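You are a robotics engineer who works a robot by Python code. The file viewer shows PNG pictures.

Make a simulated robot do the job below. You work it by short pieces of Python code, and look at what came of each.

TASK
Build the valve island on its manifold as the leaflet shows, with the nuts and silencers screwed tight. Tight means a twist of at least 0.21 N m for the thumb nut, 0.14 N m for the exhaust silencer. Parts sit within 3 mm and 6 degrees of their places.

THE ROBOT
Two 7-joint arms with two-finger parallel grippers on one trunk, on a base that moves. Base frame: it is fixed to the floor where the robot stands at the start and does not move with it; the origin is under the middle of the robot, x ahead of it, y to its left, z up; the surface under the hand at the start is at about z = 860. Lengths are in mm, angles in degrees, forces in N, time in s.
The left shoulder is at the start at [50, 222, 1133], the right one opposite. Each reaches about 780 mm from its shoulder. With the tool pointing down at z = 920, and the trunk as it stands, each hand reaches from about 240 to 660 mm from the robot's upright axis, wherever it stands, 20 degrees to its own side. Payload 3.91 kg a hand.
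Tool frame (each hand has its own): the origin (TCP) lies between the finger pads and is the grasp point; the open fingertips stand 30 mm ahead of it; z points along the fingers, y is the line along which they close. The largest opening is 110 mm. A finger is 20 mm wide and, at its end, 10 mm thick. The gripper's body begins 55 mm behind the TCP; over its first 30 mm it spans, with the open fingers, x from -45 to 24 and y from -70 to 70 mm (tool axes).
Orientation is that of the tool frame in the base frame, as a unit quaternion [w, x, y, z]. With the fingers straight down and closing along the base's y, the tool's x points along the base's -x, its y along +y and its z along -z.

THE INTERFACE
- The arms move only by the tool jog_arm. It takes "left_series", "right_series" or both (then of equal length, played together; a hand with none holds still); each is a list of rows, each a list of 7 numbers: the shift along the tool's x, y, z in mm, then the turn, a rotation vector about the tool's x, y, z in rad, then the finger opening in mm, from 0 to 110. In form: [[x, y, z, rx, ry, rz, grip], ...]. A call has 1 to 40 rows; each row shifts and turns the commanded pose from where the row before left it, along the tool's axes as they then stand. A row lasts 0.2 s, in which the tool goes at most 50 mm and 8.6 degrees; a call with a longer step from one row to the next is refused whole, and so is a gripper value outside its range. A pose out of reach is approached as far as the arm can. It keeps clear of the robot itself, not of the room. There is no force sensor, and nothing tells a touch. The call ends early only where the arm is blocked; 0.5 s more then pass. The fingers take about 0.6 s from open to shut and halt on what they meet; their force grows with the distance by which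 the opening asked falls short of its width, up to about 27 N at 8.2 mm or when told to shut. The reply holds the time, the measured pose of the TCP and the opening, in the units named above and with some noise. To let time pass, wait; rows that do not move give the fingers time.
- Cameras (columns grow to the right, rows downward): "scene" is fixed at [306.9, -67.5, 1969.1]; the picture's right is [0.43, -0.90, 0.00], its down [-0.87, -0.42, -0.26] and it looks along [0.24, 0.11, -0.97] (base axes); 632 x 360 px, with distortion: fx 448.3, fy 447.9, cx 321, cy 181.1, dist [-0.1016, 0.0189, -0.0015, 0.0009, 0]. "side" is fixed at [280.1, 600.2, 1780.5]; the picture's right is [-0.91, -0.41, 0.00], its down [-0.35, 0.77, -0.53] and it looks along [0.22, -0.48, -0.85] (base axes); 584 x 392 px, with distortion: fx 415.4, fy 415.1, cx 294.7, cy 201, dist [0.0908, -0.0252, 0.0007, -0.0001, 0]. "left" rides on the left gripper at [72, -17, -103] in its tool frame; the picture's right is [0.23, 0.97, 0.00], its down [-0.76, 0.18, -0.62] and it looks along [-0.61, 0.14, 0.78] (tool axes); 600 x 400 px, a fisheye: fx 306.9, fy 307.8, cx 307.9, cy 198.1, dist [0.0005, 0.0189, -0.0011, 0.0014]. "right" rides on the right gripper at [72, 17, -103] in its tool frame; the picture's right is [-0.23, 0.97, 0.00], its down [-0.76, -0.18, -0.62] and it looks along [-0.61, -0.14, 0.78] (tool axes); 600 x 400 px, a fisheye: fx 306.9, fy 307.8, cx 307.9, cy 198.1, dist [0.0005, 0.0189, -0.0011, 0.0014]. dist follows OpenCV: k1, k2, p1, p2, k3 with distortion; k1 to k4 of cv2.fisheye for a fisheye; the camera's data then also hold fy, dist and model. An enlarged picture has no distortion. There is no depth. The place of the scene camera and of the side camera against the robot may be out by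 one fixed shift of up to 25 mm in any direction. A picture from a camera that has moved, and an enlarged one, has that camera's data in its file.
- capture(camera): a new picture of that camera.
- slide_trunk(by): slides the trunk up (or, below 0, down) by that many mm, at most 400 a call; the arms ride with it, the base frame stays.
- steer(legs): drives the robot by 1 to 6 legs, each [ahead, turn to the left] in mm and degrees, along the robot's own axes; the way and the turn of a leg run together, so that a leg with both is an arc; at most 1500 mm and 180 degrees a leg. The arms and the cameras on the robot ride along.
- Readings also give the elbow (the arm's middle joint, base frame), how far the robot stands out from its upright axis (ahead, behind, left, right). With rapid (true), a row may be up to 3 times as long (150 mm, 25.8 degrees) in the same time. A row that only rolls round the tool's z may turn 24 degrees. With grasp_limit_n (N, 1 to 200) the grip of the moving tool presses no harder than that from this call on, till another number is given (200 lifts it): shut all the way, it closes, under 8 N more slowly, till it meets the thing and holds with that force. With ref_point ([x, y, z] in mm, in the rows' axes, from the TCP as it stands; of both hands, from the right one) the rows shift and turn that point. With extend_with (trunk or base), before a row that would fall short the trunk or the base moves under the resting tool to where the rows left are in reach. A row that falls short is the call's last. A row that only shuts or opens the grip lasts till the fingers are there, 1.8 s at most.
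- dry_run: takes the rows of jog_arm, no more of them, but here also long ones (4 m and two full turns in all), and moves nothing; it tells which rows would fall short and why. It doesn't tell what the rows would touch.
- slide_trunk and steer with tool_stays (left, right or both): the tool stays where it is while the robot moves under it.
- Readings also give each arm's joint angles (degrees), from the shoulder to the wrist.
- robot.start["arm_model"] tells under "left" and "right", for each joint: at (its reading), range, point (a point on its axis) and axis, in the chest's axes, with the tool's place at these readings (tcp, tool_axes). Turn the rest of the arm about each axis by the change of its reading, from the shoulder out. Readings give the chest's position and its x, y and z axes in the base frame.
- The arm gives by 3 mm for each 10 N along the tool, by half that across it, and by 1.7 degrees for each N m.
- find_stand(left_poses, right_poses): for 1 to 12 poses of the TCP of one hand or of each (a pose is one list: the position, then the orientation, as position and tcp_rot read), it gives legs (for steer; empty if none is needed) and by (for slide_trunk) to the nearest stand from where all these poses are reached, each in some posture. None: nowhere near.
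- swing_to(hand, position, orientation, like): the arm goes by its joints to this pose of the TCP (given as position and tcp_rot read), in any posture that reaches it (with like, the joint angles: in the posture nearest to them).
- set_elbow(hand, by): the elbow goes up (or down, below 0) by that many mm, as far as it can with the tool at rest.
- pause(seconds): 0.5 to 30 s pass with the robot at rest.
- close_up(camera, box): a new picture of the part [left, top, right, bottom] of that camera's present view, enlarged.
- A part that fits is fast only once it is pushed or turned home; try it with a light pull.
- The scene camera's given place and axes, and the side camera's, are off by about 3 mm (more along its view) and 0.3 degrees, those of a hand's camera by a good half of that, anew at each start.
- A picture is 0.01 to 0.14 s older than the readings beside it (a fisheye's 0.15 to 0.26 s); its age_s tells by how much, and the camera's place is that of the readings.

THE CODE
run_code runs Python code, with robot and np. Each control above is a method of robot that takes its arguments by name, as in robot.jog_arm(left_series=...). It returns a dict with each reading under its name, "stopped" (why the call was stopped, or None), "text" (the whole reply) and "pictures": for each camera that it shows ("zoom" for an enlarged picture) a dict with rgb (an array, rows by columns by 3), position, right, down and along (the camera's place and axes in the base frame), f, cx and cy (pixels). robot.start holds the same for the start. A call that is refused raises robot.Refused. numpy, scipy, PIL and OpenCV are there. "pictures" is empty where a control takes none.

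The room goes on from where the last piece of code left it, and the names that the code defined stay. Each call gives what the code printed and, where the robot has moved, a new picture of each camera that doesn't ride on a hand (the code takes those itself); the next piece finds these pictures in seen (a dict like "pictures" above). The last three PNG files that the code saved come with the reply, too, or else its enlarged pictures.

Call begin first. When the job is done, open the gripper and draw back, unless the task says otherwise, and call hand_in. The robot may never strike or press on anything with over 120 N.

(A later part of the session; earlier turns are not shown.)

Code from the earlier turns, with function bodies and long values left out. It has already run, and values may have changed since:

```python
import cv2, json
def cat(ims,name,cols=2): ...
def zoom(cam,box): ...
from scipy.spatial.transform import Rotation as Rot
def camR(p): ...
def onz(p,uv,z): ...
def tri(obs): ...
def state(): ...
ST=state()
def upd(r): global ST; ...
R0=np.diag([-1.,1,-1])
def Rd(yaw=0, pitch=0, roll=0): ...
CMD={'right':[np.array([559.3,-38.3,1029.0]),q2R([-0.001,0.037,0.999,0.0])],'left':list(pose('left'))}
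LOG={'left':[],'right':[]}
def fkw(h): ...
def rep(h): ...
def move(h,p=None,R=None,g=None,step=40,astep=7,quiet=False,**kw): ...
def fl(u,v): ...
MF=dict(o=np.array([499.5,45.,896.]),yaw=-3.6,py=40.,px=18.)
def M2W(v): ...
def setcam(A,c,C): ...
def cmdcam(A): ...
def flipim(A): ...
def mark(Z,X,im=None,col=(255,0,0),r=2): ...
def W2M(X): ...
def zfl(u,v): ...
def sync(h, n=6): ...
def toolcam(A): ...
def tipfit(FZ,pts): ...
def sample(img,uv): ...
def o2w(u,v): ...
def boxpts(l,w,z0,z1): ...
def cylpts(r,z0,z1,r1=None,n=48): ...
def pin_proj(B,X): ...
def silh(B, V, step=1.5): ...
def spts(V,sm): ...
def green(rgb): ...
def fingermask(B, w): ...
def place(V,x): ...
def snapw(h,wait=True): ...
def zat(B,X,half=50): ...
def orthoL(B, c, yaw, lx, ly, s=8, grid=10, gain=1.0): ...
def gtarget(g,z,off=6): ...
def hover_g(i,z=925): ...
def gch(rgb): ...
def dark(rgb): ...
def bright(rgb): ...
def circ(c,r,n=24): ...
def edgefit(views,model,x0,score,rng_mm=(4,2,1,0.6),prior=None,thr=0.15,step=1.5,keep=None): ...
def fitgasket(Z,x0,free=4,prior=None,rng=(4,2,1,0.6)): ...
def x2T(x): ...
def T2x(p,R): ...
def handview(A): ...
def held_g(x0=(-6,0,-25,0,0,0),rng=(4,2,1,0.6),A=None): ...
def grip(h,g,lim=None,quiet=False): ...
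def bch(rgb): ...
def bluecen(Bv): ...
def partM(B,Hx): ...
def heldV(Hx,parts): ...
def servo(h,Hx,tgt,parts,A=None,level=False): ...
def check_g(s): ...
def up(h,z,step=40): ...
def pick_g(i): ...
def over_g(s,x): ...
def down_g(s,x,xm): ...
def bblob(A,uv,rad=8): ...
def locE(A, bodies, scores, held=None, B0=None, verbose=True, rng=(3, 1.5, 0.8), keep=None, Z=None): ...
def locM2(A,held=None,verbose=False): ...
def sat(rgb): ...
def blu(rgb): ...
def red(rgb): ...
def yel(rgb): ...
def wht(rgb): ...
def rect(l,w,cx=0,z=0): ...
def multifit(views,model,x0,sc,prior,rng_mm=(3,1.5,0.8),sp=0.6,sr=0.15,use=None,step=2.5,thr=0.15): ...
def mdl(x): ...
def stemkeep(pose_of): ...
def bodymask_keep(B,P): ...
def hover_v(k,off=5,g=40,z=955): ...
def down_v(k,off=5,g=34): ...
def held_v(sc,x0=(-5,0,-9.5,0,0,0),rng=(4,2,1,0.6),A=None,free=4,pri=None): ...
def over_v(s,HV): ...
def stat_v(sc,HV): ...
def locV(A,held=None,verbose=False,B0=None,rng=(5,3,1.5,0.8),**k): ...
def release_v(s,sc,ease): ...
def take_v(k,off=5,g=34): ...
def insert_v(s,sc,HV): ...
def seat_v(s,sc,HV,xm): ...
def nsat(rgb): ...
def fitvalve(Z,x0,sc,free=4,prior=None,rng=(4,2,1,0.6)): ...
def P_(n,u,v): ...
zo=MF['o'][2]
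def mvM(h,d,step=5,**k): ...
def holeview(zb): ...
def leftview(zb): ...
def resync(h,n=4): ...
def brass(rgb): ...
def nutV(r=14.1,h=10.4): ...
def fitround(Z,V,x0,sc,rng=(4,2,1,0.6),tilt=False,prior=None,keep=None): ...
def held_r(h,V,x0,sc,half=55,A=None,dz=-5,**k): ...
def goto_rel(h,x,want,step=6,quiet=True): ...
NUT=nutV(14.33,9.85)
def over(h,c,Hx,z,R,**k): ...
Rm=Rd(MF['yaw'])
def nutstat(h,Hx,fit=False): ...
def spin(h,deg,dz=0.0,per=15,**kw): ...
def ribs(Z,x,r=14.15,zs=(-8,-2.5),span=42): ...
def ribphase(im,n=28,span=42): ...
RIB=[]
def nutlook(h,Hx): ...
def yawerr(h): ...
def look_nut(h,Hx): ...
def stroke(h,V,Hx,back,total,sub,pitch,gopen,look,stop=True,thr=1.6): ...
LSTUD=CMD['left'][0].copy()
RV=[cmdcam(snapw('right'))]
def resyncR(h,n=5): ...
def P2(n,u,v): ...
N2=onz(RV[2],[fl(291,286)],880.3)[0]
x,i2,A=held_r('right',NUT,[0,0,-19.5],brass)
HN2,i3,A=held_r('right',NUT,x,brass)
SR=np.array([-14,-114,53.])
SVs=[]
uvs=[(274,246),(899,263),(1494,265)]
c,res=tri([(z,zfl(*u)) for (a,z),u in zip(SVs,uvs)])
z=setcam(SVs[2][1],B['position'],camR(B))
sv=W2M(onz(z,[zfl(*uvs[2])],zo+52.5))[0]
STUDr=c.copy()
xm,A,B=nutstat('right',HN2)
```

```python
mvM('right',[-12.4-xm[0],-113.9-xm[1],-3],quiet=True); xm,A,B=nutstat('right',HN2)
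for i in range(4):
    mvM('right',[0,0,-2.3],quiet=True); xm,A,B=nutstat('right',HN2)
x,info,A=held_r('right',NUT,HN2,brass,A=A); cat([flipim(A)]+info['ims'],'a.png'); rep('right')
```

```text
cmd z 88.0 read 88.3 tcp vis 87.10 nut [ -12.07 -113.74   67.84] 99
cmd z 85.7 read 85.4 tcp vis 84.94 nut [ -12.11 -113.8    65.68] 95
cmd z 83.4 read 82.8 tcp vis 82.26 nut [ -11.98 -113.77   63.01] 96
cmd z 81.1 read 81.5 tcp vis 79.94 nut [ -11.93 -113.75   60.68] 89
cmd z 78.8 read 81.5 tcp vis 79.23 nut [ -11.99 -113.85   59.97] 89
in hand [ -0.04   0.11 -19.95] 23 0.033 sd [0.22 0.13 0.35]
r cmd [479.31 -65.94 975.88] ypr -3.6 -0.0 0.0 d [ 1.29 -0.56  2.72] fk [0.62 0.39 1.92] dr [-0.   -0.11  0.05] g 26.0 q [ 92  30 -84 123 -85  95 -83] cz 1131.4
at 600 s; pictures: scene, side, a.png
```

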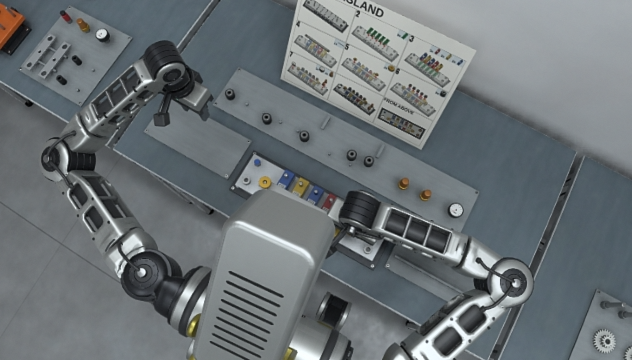

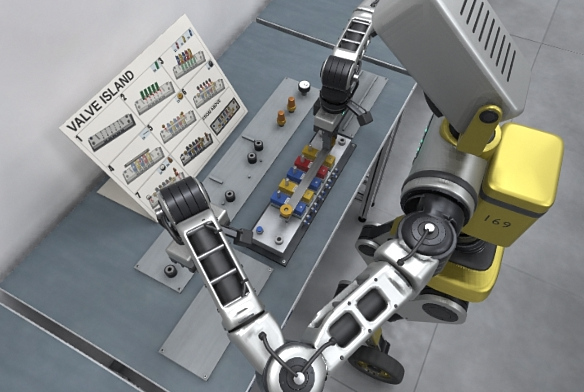

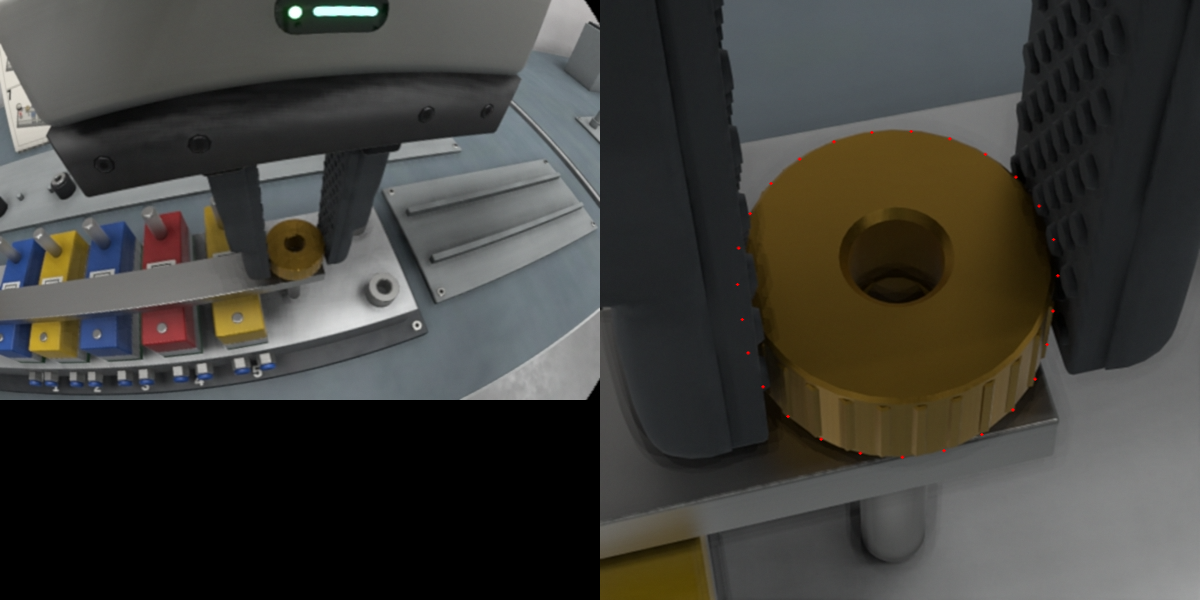

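```python
look_nut('right',HN2)
for k in range(3): spin('right',80,-0.28); look_nut('right',HN2)
up('right',CMD['right'][0][2]+1.5,2); grip('right',40,quiet=True); spin('right',-240,per=22.5); xm,A,B=nutstat('right',HN2,True)
for k in range(3):
    done,sl=stroke('right',NUT,[0,0,-19.3],78,320,80,1.25,40,look_nut,thr=2)
    grip('right',40,quiet=True); spin('right',-(done-78),per=22.5); xm,A,B=nutstat('right',HN2,True)
    if sl: break
Z=zat(B,M2W([-14,-114,48]),55); cat([flipim(Z),zoom('side',[310,135,350,175])['rgb']],'a.png')
```

```text
x [ -0.03   0.12 -19.95] phase 5.87 dz 1.9 yawerr 0.05 j7 -82.9 g 26.0
   x [ -0.17   0.19 -19.67] phase 6.20 dz 2.0 yawerr -0.40 j7 -2.6 g 26.0
   x [ -0.34   0.19 -19.37] phase 6.22 dz 2.2 yawerr -0.19 j7 77.2 g 26.0
   x [ -0.3    0.16 -19.5 ] phase 5.83 dz 2.3 yawerr -0.15 j7 157.0 g 26.0
in hand [  0.01   0.21 -21.07] 62 0.107 sd [0.18 0.07 0.29]
cmd z 79.5 read 81.7 tcp vis 80.44 nut [ -12.46 -114.12   59.37] 84
   x [ -0.19   0.23 -20.43] phase -2.01 dz 1.5 yawerr 0.08 j7 -160.7 g 26.3
   x [  0.03   0.16 -20.76] phase -2.21 dz 1.5 yawerr 0.10 j7 -80.7 g 26.2
   x [ -0.18   0.21 -20.41] phase -3.18 dz 1.7 yawerr -0.10 j7 -0.8 g 26.2
   x [ -0.15   0.13 -20.43] phase -2.25 dz 1.4 yawerr -0.26 j7 79.3 g 26.2
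   x [ -0.36   0.25 -20.14] phase -2.47 dz 0.7 yawerr 0.10 j7 158.0 g 26.2
in hand [ -0.01  -0.43 -22.01] 60 0.083 sd [0.17 0.07 0.27]
cmd z 78.3 read 79.8 tcp vis 79.45 nut [ -14.02 -114.19   57.44] 58
   x [ -0.75   0.25 -21.37] phase -2.46 dz 2.2 yawerr 0.24 j7 -160.8 g 26.5
   x [ -0.59   0.16 -21.59] phase -2.50 dz 2.0 yawerr 0.10 j7 -80.8 g 26.4
   x [ -0.67   0.21 -21.41] phase -3.36 dz 3.0 yawerr 0.06 j7 -0.8 g 26.4
   x [ -0.54   0.16 -21.53] phase -4.10 dz 2.7 yawerr 0.31 j7 78.8 g 26.3
   x [ -0.7    0.2  -21.39] phase -5.21 dz 2.6 yawerr 0.26 j7 158.0 g 26.3
in hand [ -0.08  -0.61 -23.32] 63 0.076 sd [0.14 0.05 0.25]
cmd z 77.2 read 81.4 tcp vis 80.45 nut [ -12.63 -114.13   57.13] 82
   x [ -1.02   0.21 -22.93] phase -4.63 dz 3.4 yawerr 0.33 j7 -161.0 g 26.5
   x [ -0.77   0.17 -23.31] phase -4.31 dz 3.0 yawerr -0.01 j7 -80.5 g 26.5
   x [ -1.02   0.17 -22.76] phase -5.22 dz 3.3 yawerr -0.02 j7 -0.9 g 26.4
   x [ -0.85   0.14 -23.  ] phase -5.30 dz 3.5 yawerr 0.08 j7 78.7 g 26.4
   x [ -0.96   0.26 -22.84] phase -5.77 dz 4.0 yawerr 0.26 j7 157.9 g 26.2
in hand [ -0.54  -0.19 -24.64] 63 0.086 sd [0.15 0.06 0.26]
cmd z 76.1 read 80.2 tcp vis 80.47 nut [ -12.71 -114.14   55.83] 79
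at 655 s; pictures: scene, side, a.png
```

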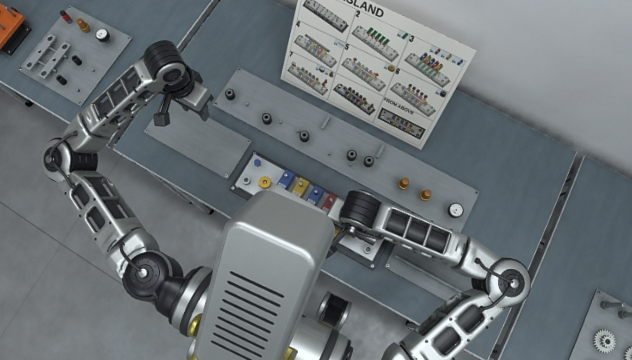

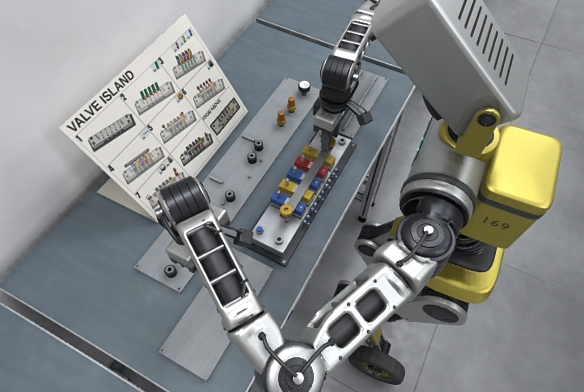

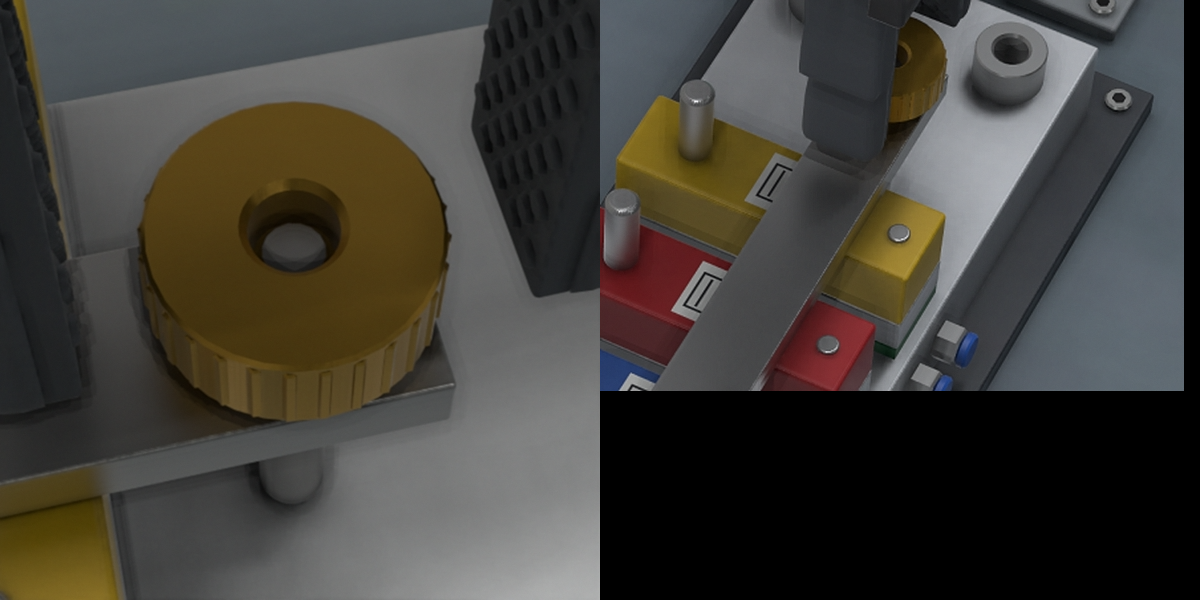

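```python
def recentre(h,V,sc,x0,want,**k):
    x,info,A=held_r(h,V,x0,sc,**k); p,R=CMD[h]; tgt=p+R@R0.T@(x[:3]-np.array(want))
    move(h,tgt+[0,0,3],quiet=True); move(h,tgt,quiet=True); x,info,A=held_r(h,V,want,sc,**k); return x
resync('right',6)
x=recentre('right',NUT,brass,[0,0,-24],[0,0.15,-19.5])
for k in range(2):
    done,sl=stroke('right',NUT,[0,0,-19.5],78,320,40,1.25,40,look_nut,thr=2)
    grip('right',40,quiet=True); spin('right',-(done-78),per=22.5); xm,A,B=nutstat('right',HN2,True)
    if sl: break
    x=recentre('right',NUT,brass,[0,0,-20],[0,0.15,-19.5])
Z=zat(B,M2W([-14,-114,48]),55); cat([flipim(Z),zoom('side',[310,135,350,175])['rgb']],'a.png')
cat([np.clip(r*1.6,0,255).astype(np.uint8).repeat(4,0) for r in RIB[-12:]],'b.png',1)
```

```text
resync right [ 0.76 -0.46  3.91]
in hand [ -0.5   -0.08 -24.63] 62 0.095 sd [0.15 0.06 0.26]
in hand [  0.34   0.53 -19.19] 62 0.072 sd [0.16 0.06 0.26]
   x [  0.08   0.26 -19.12] phase -4.10 dz -0.4 yawerr 0.24 j7 -160.6 g 26.9
   x [  0.26   0.14 -19.39] phase -3.93 dz -0.6 yawerr 0.15 j7 -120.5 g 26.9
   x [  0.18   0.25 -19.22] phase -3.76 dz 0.2 yawerr 0.10 j7 -80.8 g 26.8
   x [  0.21   0.25 -19.25] phase -3.09 dz 0.3 yawerr 0.42 j7 -41.1 g 26.8
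   x [  0.05   0.22 -18.97] phase -3.93 dz 0.4 yawerr 0.06 j7 -0.7 g 26.8
   x [  0.03   0.22 -18.86] phase -3.23 dz 0.5 yawerr 0.37 j7 39.0 g 26.8
   x [  0.09   0.13 -19.07] phase -3.43 dz 1.1 yawerr 0.78 j7 78.7 g 26.8
   x [  0.29   0.27 -19.43] phase -2.86 dz 1.1 yawerr 0.06 j7 119.3 g 26.5
   x [ -0.18   0.31 -18.98] phase -1.69 dz 1.2 yawerr 0.51 j7 158.9 g 26.6
in hand [  0.24   0.33 -19.5 ] 61 0.081 sd [0.15 0.06 0.25]
cmd z 73.8 read 74.8 tcp vis 74.65 nut [ -12.54 -114.23   55.15] 82
in hand [  0.19   0.26 -19.37] 63 0.072 sd [0.15 0.05 0.24]
in hand [  0.15  -0.59 -20.62] 61 0.078 sd [0.16 0.06 0.26]
   x [ -0.8    0.2  -19.53] phase -1.38 dz 2.6 yawerr 0.49 j7 -161.1 g 27.0
   x [  0.1    0.06 -19.87] phase -5.03 dz 2.2 yawerr 0.77 j7 -121.2 g 26.3
   SLIP -3.65 after 40
in hand [  0.24  -0.37 -19.93] 61 0.075 sd [0.15 0.06 0.24]
cmd z 73.8 read 74.6 tcp vis 75.16 nut [ -12.34 -114.15   55.23] 80
at 685 s; pictures: scene, side, a.png, b.png
```

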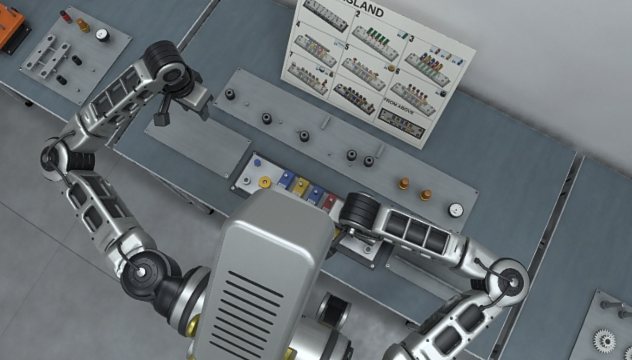

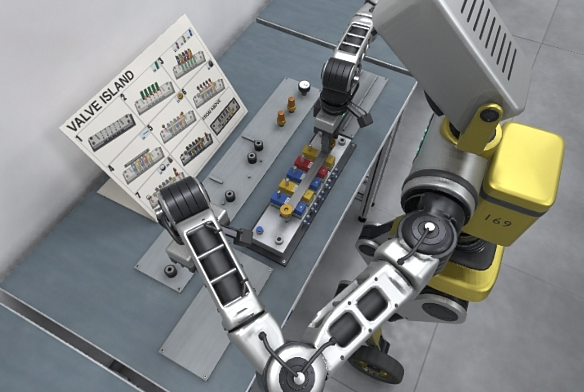

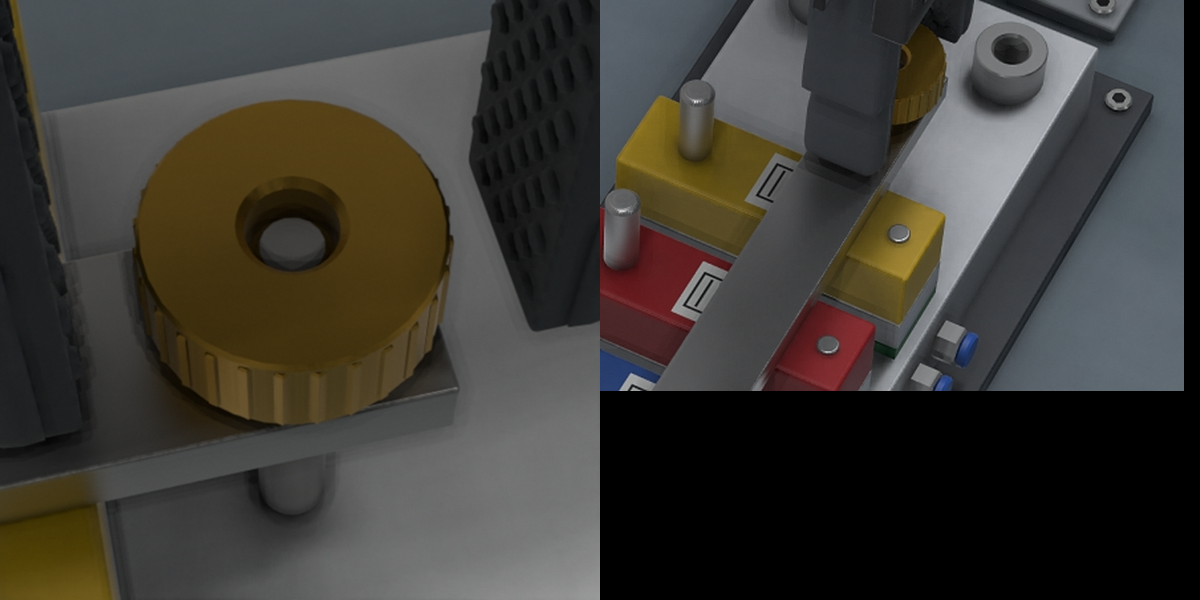

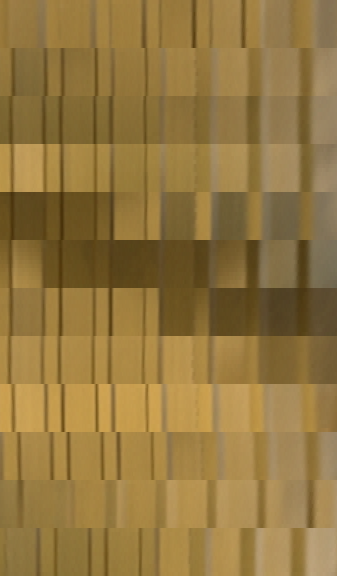

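```python
def tighten_test(h,Hx,look,steps=(4,4,4,4,4,4)):
    grip(h,0,200,quiet=True); look(h,Hx); e0=yawerr(h); tot=0
    for d in steps:
        spin(h,d); tot+=d; look(h,Hx)
    e1=yawerr(h); q1=ST[h+'_joint angles'][6]; y1=np.degrees(Rot.from_matrix(fkw(h)[1]@CMD[h][1].T).as_rotvec()[2])
    grip(h,GOPEN,quiet=True); upd(state()); e2=yawerr(h); y2=np.degrees(Rot.from_matrix(fkw(h)[1]@CMD[h][1].T).as_rotvec()[2])
    print('yaw error before %.2f loaded %.2f released %.2f | fk loaded %.2f released %.2f | j7 %.1f -> %.1f'%(e0,e1,e2,y1,y2,q1,ST[h+'_joint angles'][6])); return tot
GOPEN=40
tot=tighten_test('right',[0,0,-19.7],look_nut)
cat([np.clip(r*1.6,0,255).astype(np.uint8).repeat(4,0).repeat(2,1) for r in RIB[-7:]],'b.png',1)
```

```text
x [  0.15   0.14 -19.63] phase -5.45 dz 2.7 yawerr 0.28 j7 -82.8 g 26.4
   x [  0.25   0.12 -19.78] phase -5.20 dz 1.4 yawerr 1.06 j7 -79.5 g 26.4
   x [  0.27   0.2  -19.74] phase -4.36 dz 1.6 yawerr 1.05 j7 -75.4 g 26.4
   x [  0.26   0.19 -19.46] phase -1.38 dz 1.1 yawerr 0.90 j7 -71.5 g 26.4
   x [  0.56   0.2  -19.8 ] phase 3.12 dz 1.6 yawerr 0.96 j7 -67.4 g 27.0
   x [  0.65   0.18 -19.79] phase -5.17 dz 1.6 yawerr 0.65 j7 -63.1 g 27.2
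   x [  0.64   0.18 -19.68] phase -1.59 dz 1.1 yawerr 1.11 j7 -59.5 g 27.3
yaw error before 0.28 loaded 1.11 released 0.53 | fk loaded 1.08 released 0.58 | j7 -59.5 -> -59.0
at 693 s; pictures: scene, side, b.png
```

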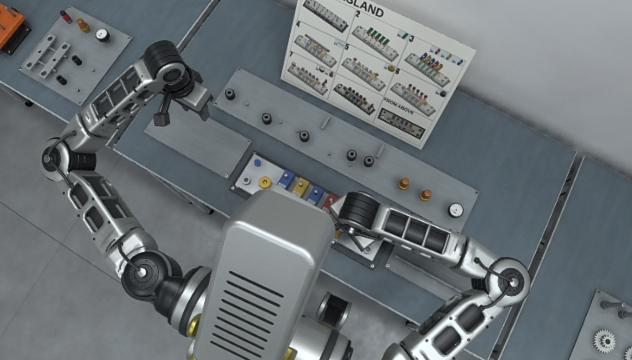

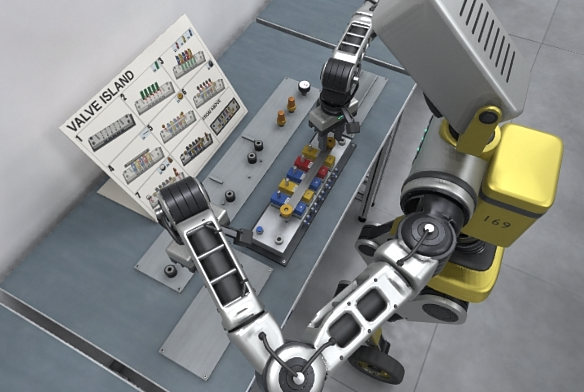

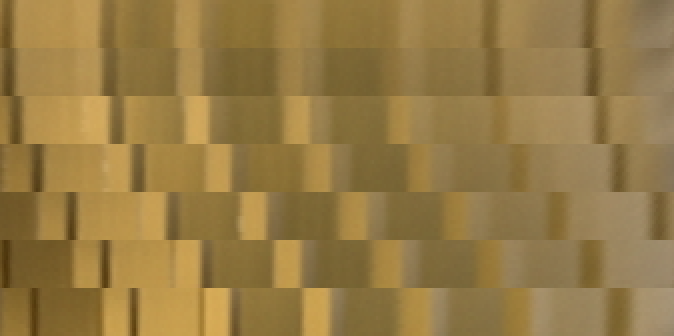

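```python
look_nut('right',[0,0,-19.7]); spin('right',-24); look_nut('right',[0,0,-19.7])
tot=tighten_test('right',[0,0,-19.7],look_nut,(3,3,3,3,3,3))
cat([np.clip(r*1.6,0,255).astype(np.uint8).repeat(4,0).repeat(2,1) for r in RIB[-9:]],'b.png',1)
```

```text
x [  0.94   0.09 -20.18] phase -1.03 dz 1.1 yawerr 0.64 j7 -59.0 g 40.0
   x [ -0.29  -0.49 -20.58] phase -0.52 dz 2.1 yawerr 0.28 j7 -82.8 g 40.0
   x [ -0.23   0.14 -20.54] phase -0.67 dz 2.1 yawerr 0.28 j7 -82.8 g 26.3
   x [ -0.17   0.16 -20.66] phase 2.28 dz 2.0 yawerr 0.76 j7 -80.3 g 26.2
   x [ -0.1    0.14 -20.56] phase 4.32 dz 2.0 yawerr 1.46 j7 -77.9 g 25.9
   x [  0.16   0.21 -20.6 ] phase -5.00 dz 2.1 yawerr 1.24 j7 -75.0 g 26.2
   x [ -0.     0.19 -20.28] phase -1.64 dz 2.1 yawerr 0.90 j7 -71.7 g 26.5
   x [  0.35   0.22 -20.62] phase 1.95 dz 2.1 yawerr 1.00 j7 -68.8 g 26.9
   x [  0.41   0.13 -20.61] phase 4.85 dz 2.5 yawerr 1.10 j7 -65.7 g 27.1
yaw error before 0.28 loaded 1.10 released 0.62 | fk loaded 1.07 released 0.57 | j7 -65.7 -> -65.2
at 703 s; pictures: scene, side, b.png
```

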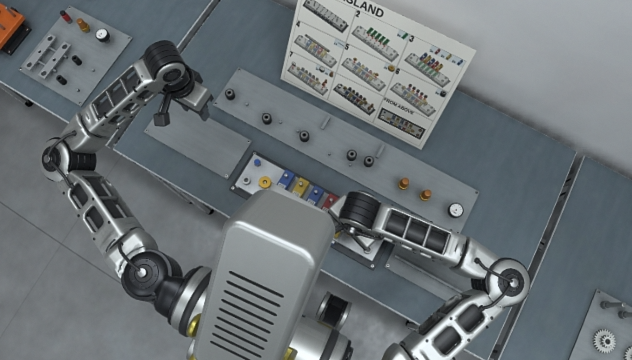

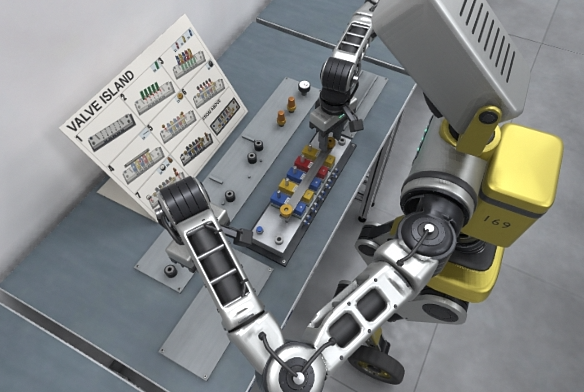

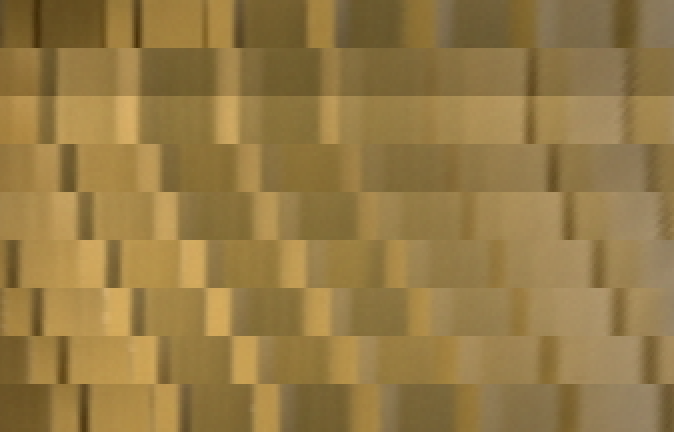

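```python
spin('right',-18); up('right',1030); move('right',[520,-320,1050],Rd(-4))
move('left',np.r_[LSTUD[:2],1030],Rm,g=40,quiet=True); move('left',np.r_[LSTUD[:2],LSTUD[2]+16],step=15,quiet=True); move('left',np.r_[LSTUD[:2],LSTUD[2]+13])
x,info,A=held_r('left',NUT,[0,0,-33],brass,rng=(6,4,2,1,.6)); goto_rel('left',x,[0,0.15,-23]); x=recentre('left',NUT,brass,[0,0,-23],[0,0.15,-19.5])
xm,A,B=nutstat('left',x)
spin('left',-85,per=22.5); grip('left',0,200,quiet=True); ph0=look_nut('left',[0,0,-19.5]); done=0
for k in range(10):
    spin('left',32,-0.1); done+=32; ph=look_nut('left',[0,0,-19.5]); dp=(ph-ph0+6.43)%12.857-6.43; ph0=ph
    if abs(dp)>2.5: print('slip after',done); break
grip('left',40,quiet=True); spin('left',-(done-85),per=22.5); xm,A,B=nutstat('left',x,True)
```

```text
r cmd [ 520. -320. 1050.] ypr -4.0 -0.0 0.0 d [-0.  -2.1  1.8] fk [ 0.89 -1.19  1.09] dr [ 0.23 -0.12  0.33] g 40.0 q [  91   73  -70  116  -79  109 -131] cz 1133.1
l cmd [494.5  160.3  985.61] ypr -3.6 -0.0 0.0 d [-0.1   0.5   0.99] fk [1.07 0.57 1.08] dr [ 0.    0.   -0.06] g 39.5 q [ 88  50 -78 128  95 -99  75] cz 1133.2
in hand [  0.11   0.69 -34.48] 64 0.069 sd [0.14 0.05 0.26]
in hand [ -0.79   0.37 -23.11] 64 0.074 sd [0.14 0.05 0.24]
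in hand [  0.58  -0.09 -19.07] 62 0.068 sd [0.14 0.06 0.24]
cmd z 73.4 read 74.9 tcp vis 74.68 nut [-12.19 113.94  55.61] 84
   x [ -0.45   0.15 -18.47] phase 3.71 dz 1.9 yawerr 0.17 j7 159.9 g 26.6
   x [ -0.54   0.18 -18.76] phase -2.87 dz 1.9 yawerr 0.14 j7 128.0 g 26.2
slip after 32
in hand [  1.36  -0.75 -18.23] 63 0.056 sd [0.15 0.04 0.24]
cmd z 73.3 read 73.5 tcp vis 73.86 nut [-12.11 113.91  55.63] 90
at 720 s; pictures: scene, side, 1556_zoom.png, 1560_zoom.png, 1565_zoom.png
```

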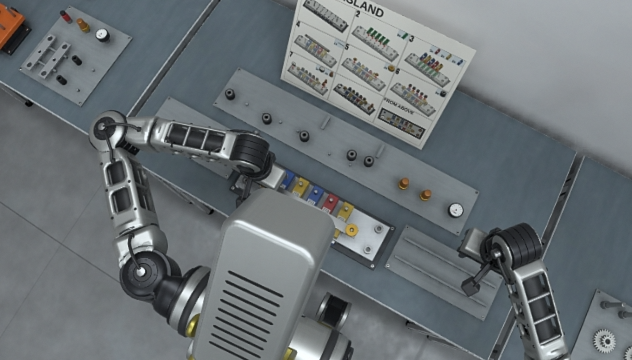

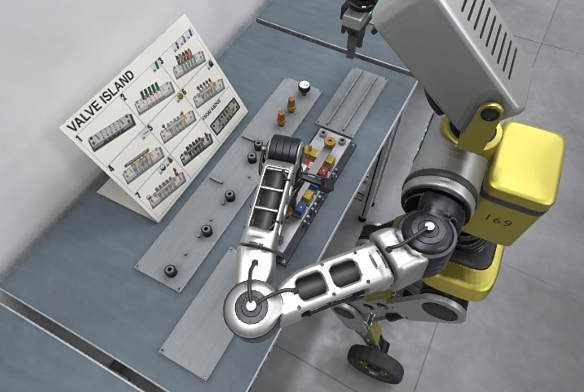

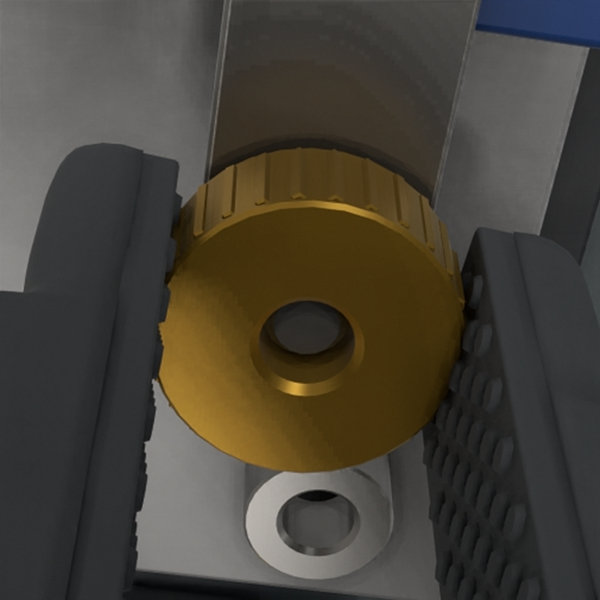

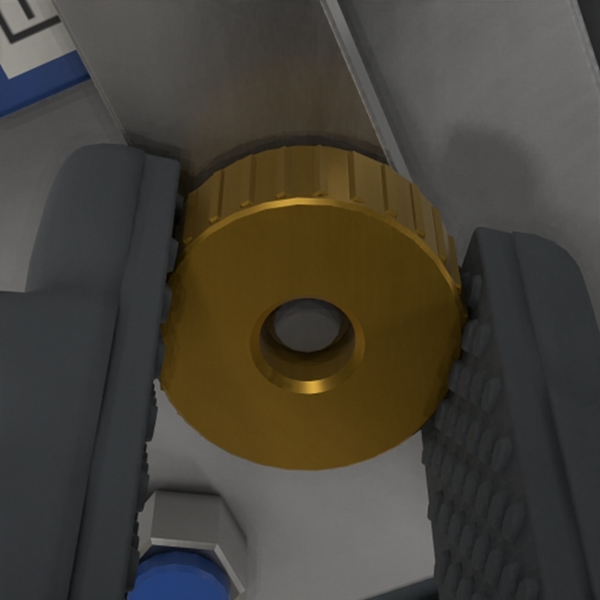

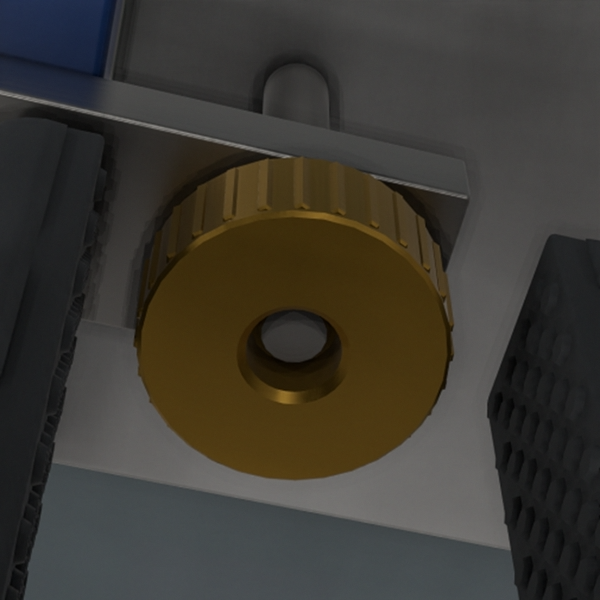

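```python
x=recentre('left',NUT,brass,[1,0,-18.5],[0,0.15,-19.5])
tot=tighten_test('left',[0,0,-19.5],look_nut,(3,3,3,3,3,3,3,3,3,3))
cat([np.clip(r*1.6,0,255).astype(np.uint8).repeat(4,0).repeat(2,1) for r in RIB[-11:]],'b.png',1)
```

```text
in hand [  1.31  -0.67 -18.07] 63 0.069 sd [0.16 0.04 0.25]
in hand [ -0.64  -0.04 -20.12] 63 0.053 sd [0.16 0.04 0.25]
   x [ -0.65   0.24 -20.09] phase -2.27 dz 2.6 yawerr 0.17 j7 75.0 g 27.0
   x [ -0.94   0.26 -20.  ] phase 0.70 dz 2.5 yawerr 0.53 j7 72.3 g 26.9
   x [ -0.96   0.22 -19.96] phase 4.01 dz 2.5 yawerr 0.31 j7 69.0 g 27.0
   x [ -0.95   0.28 -20.06] phase -5.49 dz 2.4 yawerr 0.43 j7 66.1 g 26.8
   x [ -0.95   0.29 -20.18] phase -2.03 dz 2.4 yawerr 0.09 j7 62.8 g 26.9
   x [ -1.15   0.3  -19.96] phase 1.36 dz 2.3 yawerr -0.04 j7 59.8 g 25.9
   x [ -1.29   0.3  -19.99] phase 3.86 dz 2.3 yawerr 0.17 j7 57.0 g 26.4
   x [ -1.45   0.29 -19.98] phase 5.41 dz 2.3 yawerr 0.70 j7 54.4 g 26.0
   x [ -1.56   0.37 -19.88] phase 6.29 dz 2.3 yawerr 0.53 j7 51.3 g 26.0
   x [ -1.52   0.36 -19.76] phase -6.13 dz 2.5 yawerr 0.47 j7 48.3 g 26.0
   x [ -1.47   0.34 -19.75] phase -6.02 dz 2.2 yawerr 0.36 j7 45.3 g 26.0
yaw error before 0.17 loaded 0.36 released -0.22 | fk loaded 0.46 released -0.14 | j7 45.3 -> 44.7
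at 734 s; pictures: scene, side, b.png
```

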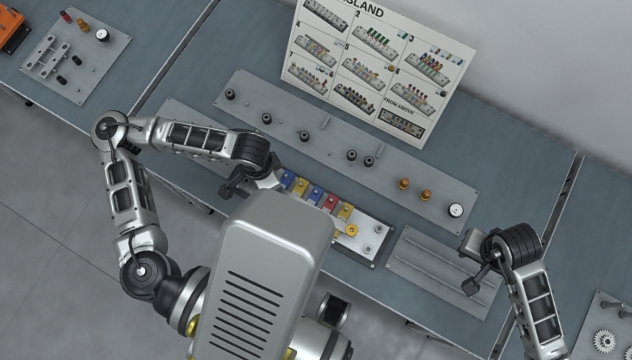

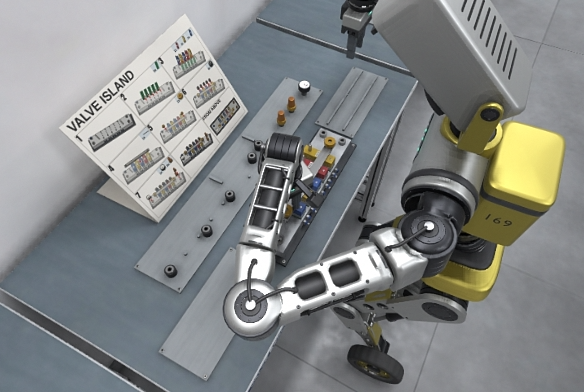

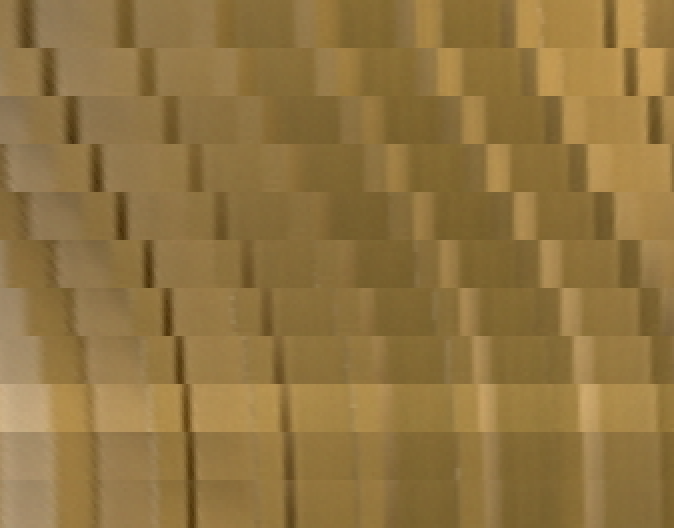

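```python
tot=tighten_test('left',[-1,0,-19.8],look_nut,(3,)*14)
cat([np.clip(r*1.6,0,255).astype(np.uint8).repeat(3,0).repeat(2,1) for r in RIB[-15:]],'b.png',1)
```

```text
x [ -1.4    0.28 -19.94] phase -5.77 dz 2.2 yawerr -0.22 j7 44.8 g 25.9
   x [ -1.42   0.25 -19.88] phase -5.81 dz 2.1 yawerr 0.60 j7 42.4 g 25.9
   x [ -1.48   0.23 -19.77] phase -5.88 dz 1.0 yawerr 0.23 j7 39.2 g 25.9
   x [ -1.55   0.21 -19.65] phase -5.72 dz 1.3 yawerr 0.66 j7 36.6 g 25.9
   x [ -1.29   0.19 -19.98] phase -6.05 dz 1.2 yawerr 0.68 j7 33.5 g 25.9
   x [ -1.6    0.25 -19.52] phase -5.29 dz 1.4 yawerr 0.44 j7 30.1 g 25.9
   x [ -1.58   0.27 -19.58] phase -5.13 dz 1.2 yawerr 0.68 j7 27.5 g 25.9
   x [ -1.29   0.27 -19.64] phase -3.49 dz 1.2 yawerr 0.45 j7 24.1 g 26.4
   x [ -0.84   0.29 -19.55] phase -1.49 dz 1.2 yawerr 0.63 j7 21.3 g 26.4
   x [ -0.8    0.29 -19.56] phase 1.39 dz 1.1 yawerr 0.35 j7 18.1 g 26.7
   x [ -0.86   0.27 -19.58] phase 3.48 dz 1.1 yawerr 0.42 j7 15.3 g 26.8
   x [ -0.59   0.23 -19.65] phase 5.58 dz 1.5 yawerr 0.27 j7 11.9 g 27.0
   x [ -0.22   0.24 -19.6 ] phase -4.61 dz 0.9 yawerr 0.38 j7 9.1 g 27.1
   x [ -0.43   0.22 -19.48] phase -1.92 dz 1.4 yawerr 0.17 j7 5.8 g 27.1
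   x [ -0.38   0.24 -19.53] phase 0.71 dz 1.3 yawerr 0.14 j7 2.9 g 27.0
yaw error before -0.22 loaded 0.14 released 0.14 | fk loaded 0.25 released 0.10 | j7 2.9 -> 3.0
at 751 s; pictures: scene, side, b.png
```

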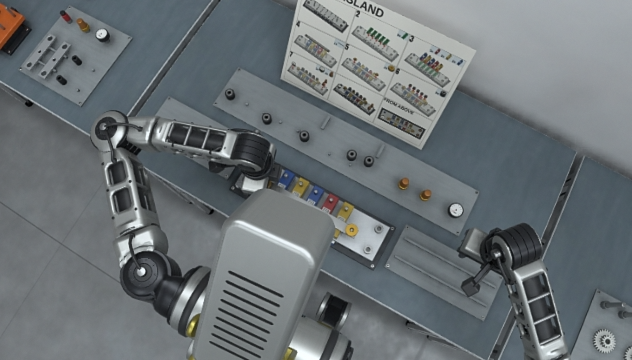

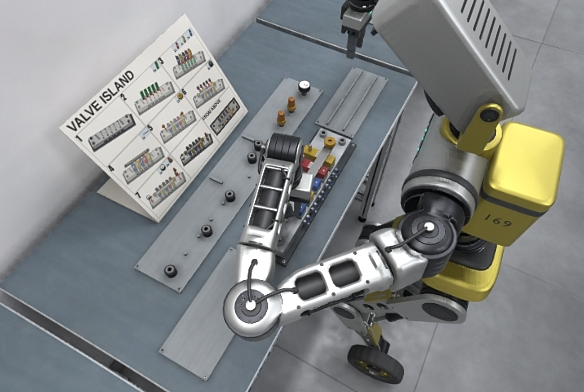

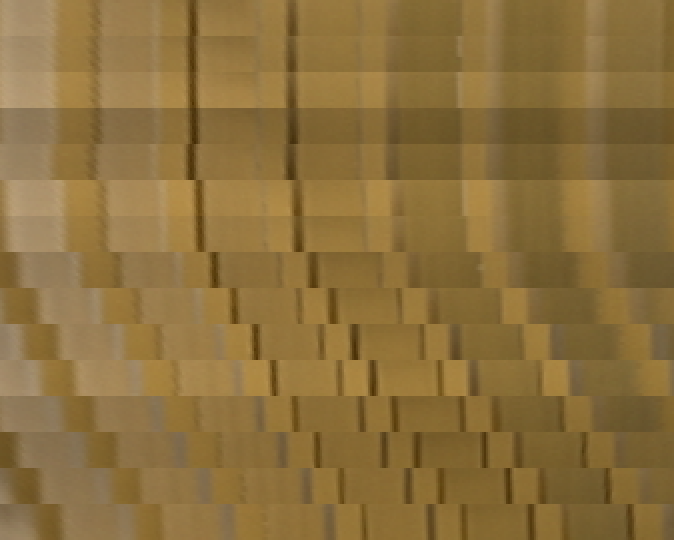

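```python
spin('left',-72,per=22); up('left',1030); resync('left',2)
C3=np.array([663.5,144,886.]); CV=[]
for P,yw in (([663,175,960],-94),([630,144,960],-4),([663,144,935],-4)):
    move('left',np.r_[P[:2],990],Rd(yw),g=50,quiet=True); move('left',np.array(P)+[0,0,3],quiet=True); move('left',P); B=cmdcam(snapw('left')); CV.append(zat(B,C3-[0,0,8],42))
cat([cv2.convertScaleAbs(flipim(z),alpha=1.6) for z in CV],'a.png',3)
```

```text
resync left [-0.02  2.1   0.38]
l cmd [663. 175. 960.] ypr -94.0 -0.0 0.0 d [0.  0.1 1. ] fk [ 0.03 -0.5   0.22] dr [-0.16  0.17  0.11] g 49.6 q [ 84  36 -79  86  85 -98 -44] cz 1135.2
l cmd [630. 144. 960.] ypr -4.0 -0.0 0.0 d [-0.3 -1.4  1.1] fk [ 0.6  -1.86 -1.06] dr [ 0.    0.   -0.13] g 49.6 q [ 83  35 -77  95  85 -99  55] cz 1131.8
l cmd [663. 144. 935.] ypr -4.0 -0.0 0.0 d [-1.5 -2.5 -1.4] fk [-0.3  -2.31 -1.62] dr [ 0.    0.   -0.13] g 49.6 q [ 81  31 -78  85  82 -96  49] cz 1131.8
at 766 s; pictures: scene, side, a.png
```

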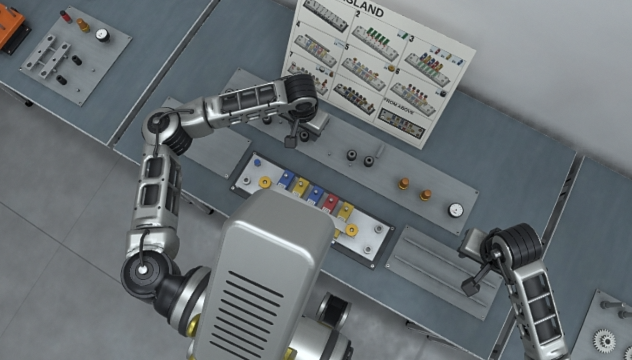

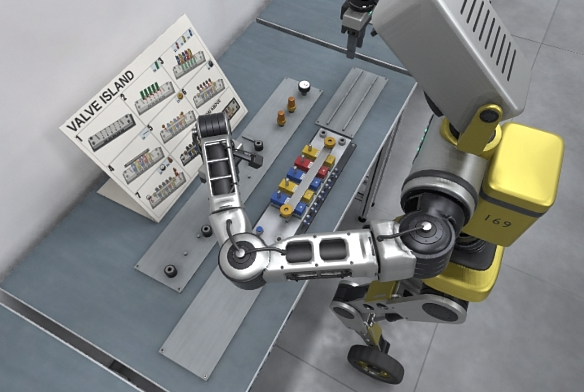

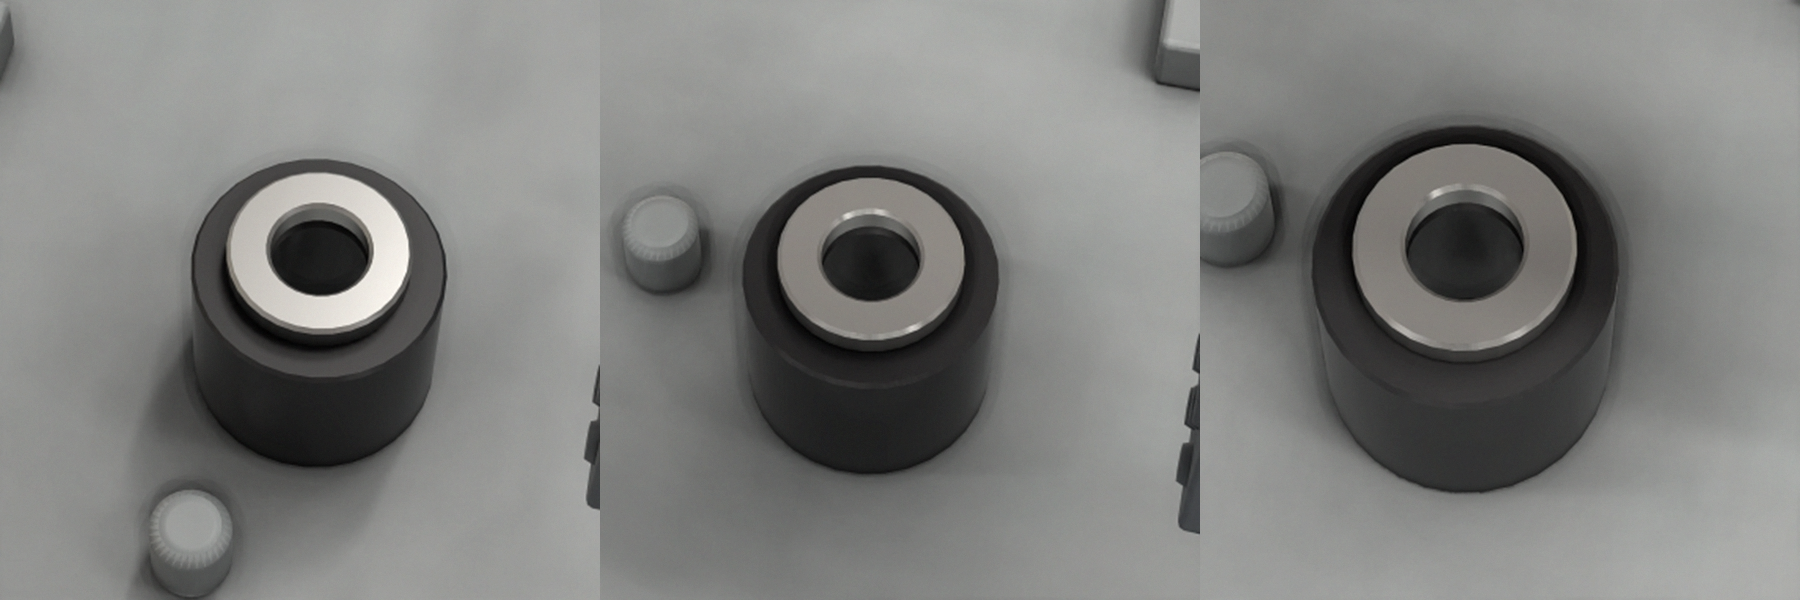

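```python
c,res=tri([(CV[0],zfl(320,249)),(CV[1],zfl(871,254)),(CV[2],zfl(1465,242))]); print(c,res)
print('peg',tri([(CV[0],zfl(192,524)),(CV[1],zfl(660,223))]))
def ldark(rgb):
    f=cv2.GaussianBlur(rgb.astype(np.float32),(0,0),0.6).mean(2); return -np.log(f+8)
def lbright(rgb): return -ldark(rgb)
def coilV(r,h,d): return np.r_[cylpts(r,-h,-d-0.5),circ([0,0,-d],r-0.5,48)]
for Z in CV:
    x,info=edgefit([Z],lambda x:[coilV(x[2],x[3],x[4])+[x[0],x[1],c[2]],circ([x[0],x[1],c[2]-0.3],x[5],48),circ([x[0],x[1],c[2]-0.3],x[6],32)],[c[0],c[1],12,22,2,8.7,4.8],[ldark,lbright,ldark],(2,1,.6),step=1.0); print(x,info['n'],info['med'])
cat([orthoL(Z,onz(Z,[zfl(*u)],c[2])[0],yw,26,18,14,5,1.6) for Z,u,yw in zip(CV,[(320,249),(871,254),(1465,242)],(-94,-4,-4))],'a.png',3)
```

```text
[660.86 145.96 889.14] [0.07 0.5  0.55]
peg (array([669.23, 169.2 , 874.84]), array([0.3, 0.3]))
[660.9  145.98  12.29  21.72   2.59   8.89   4.77] 154 0.03716493273650931
[660.19 145.89  12.32  21.93   2.73   9.01   4.79] 152 0.032517062265093495
[661.45 146.18  12.4   22.03   2.95   9.04   4.79] 139 0.03099521741525868
at 766 s; pictures: a.png
```

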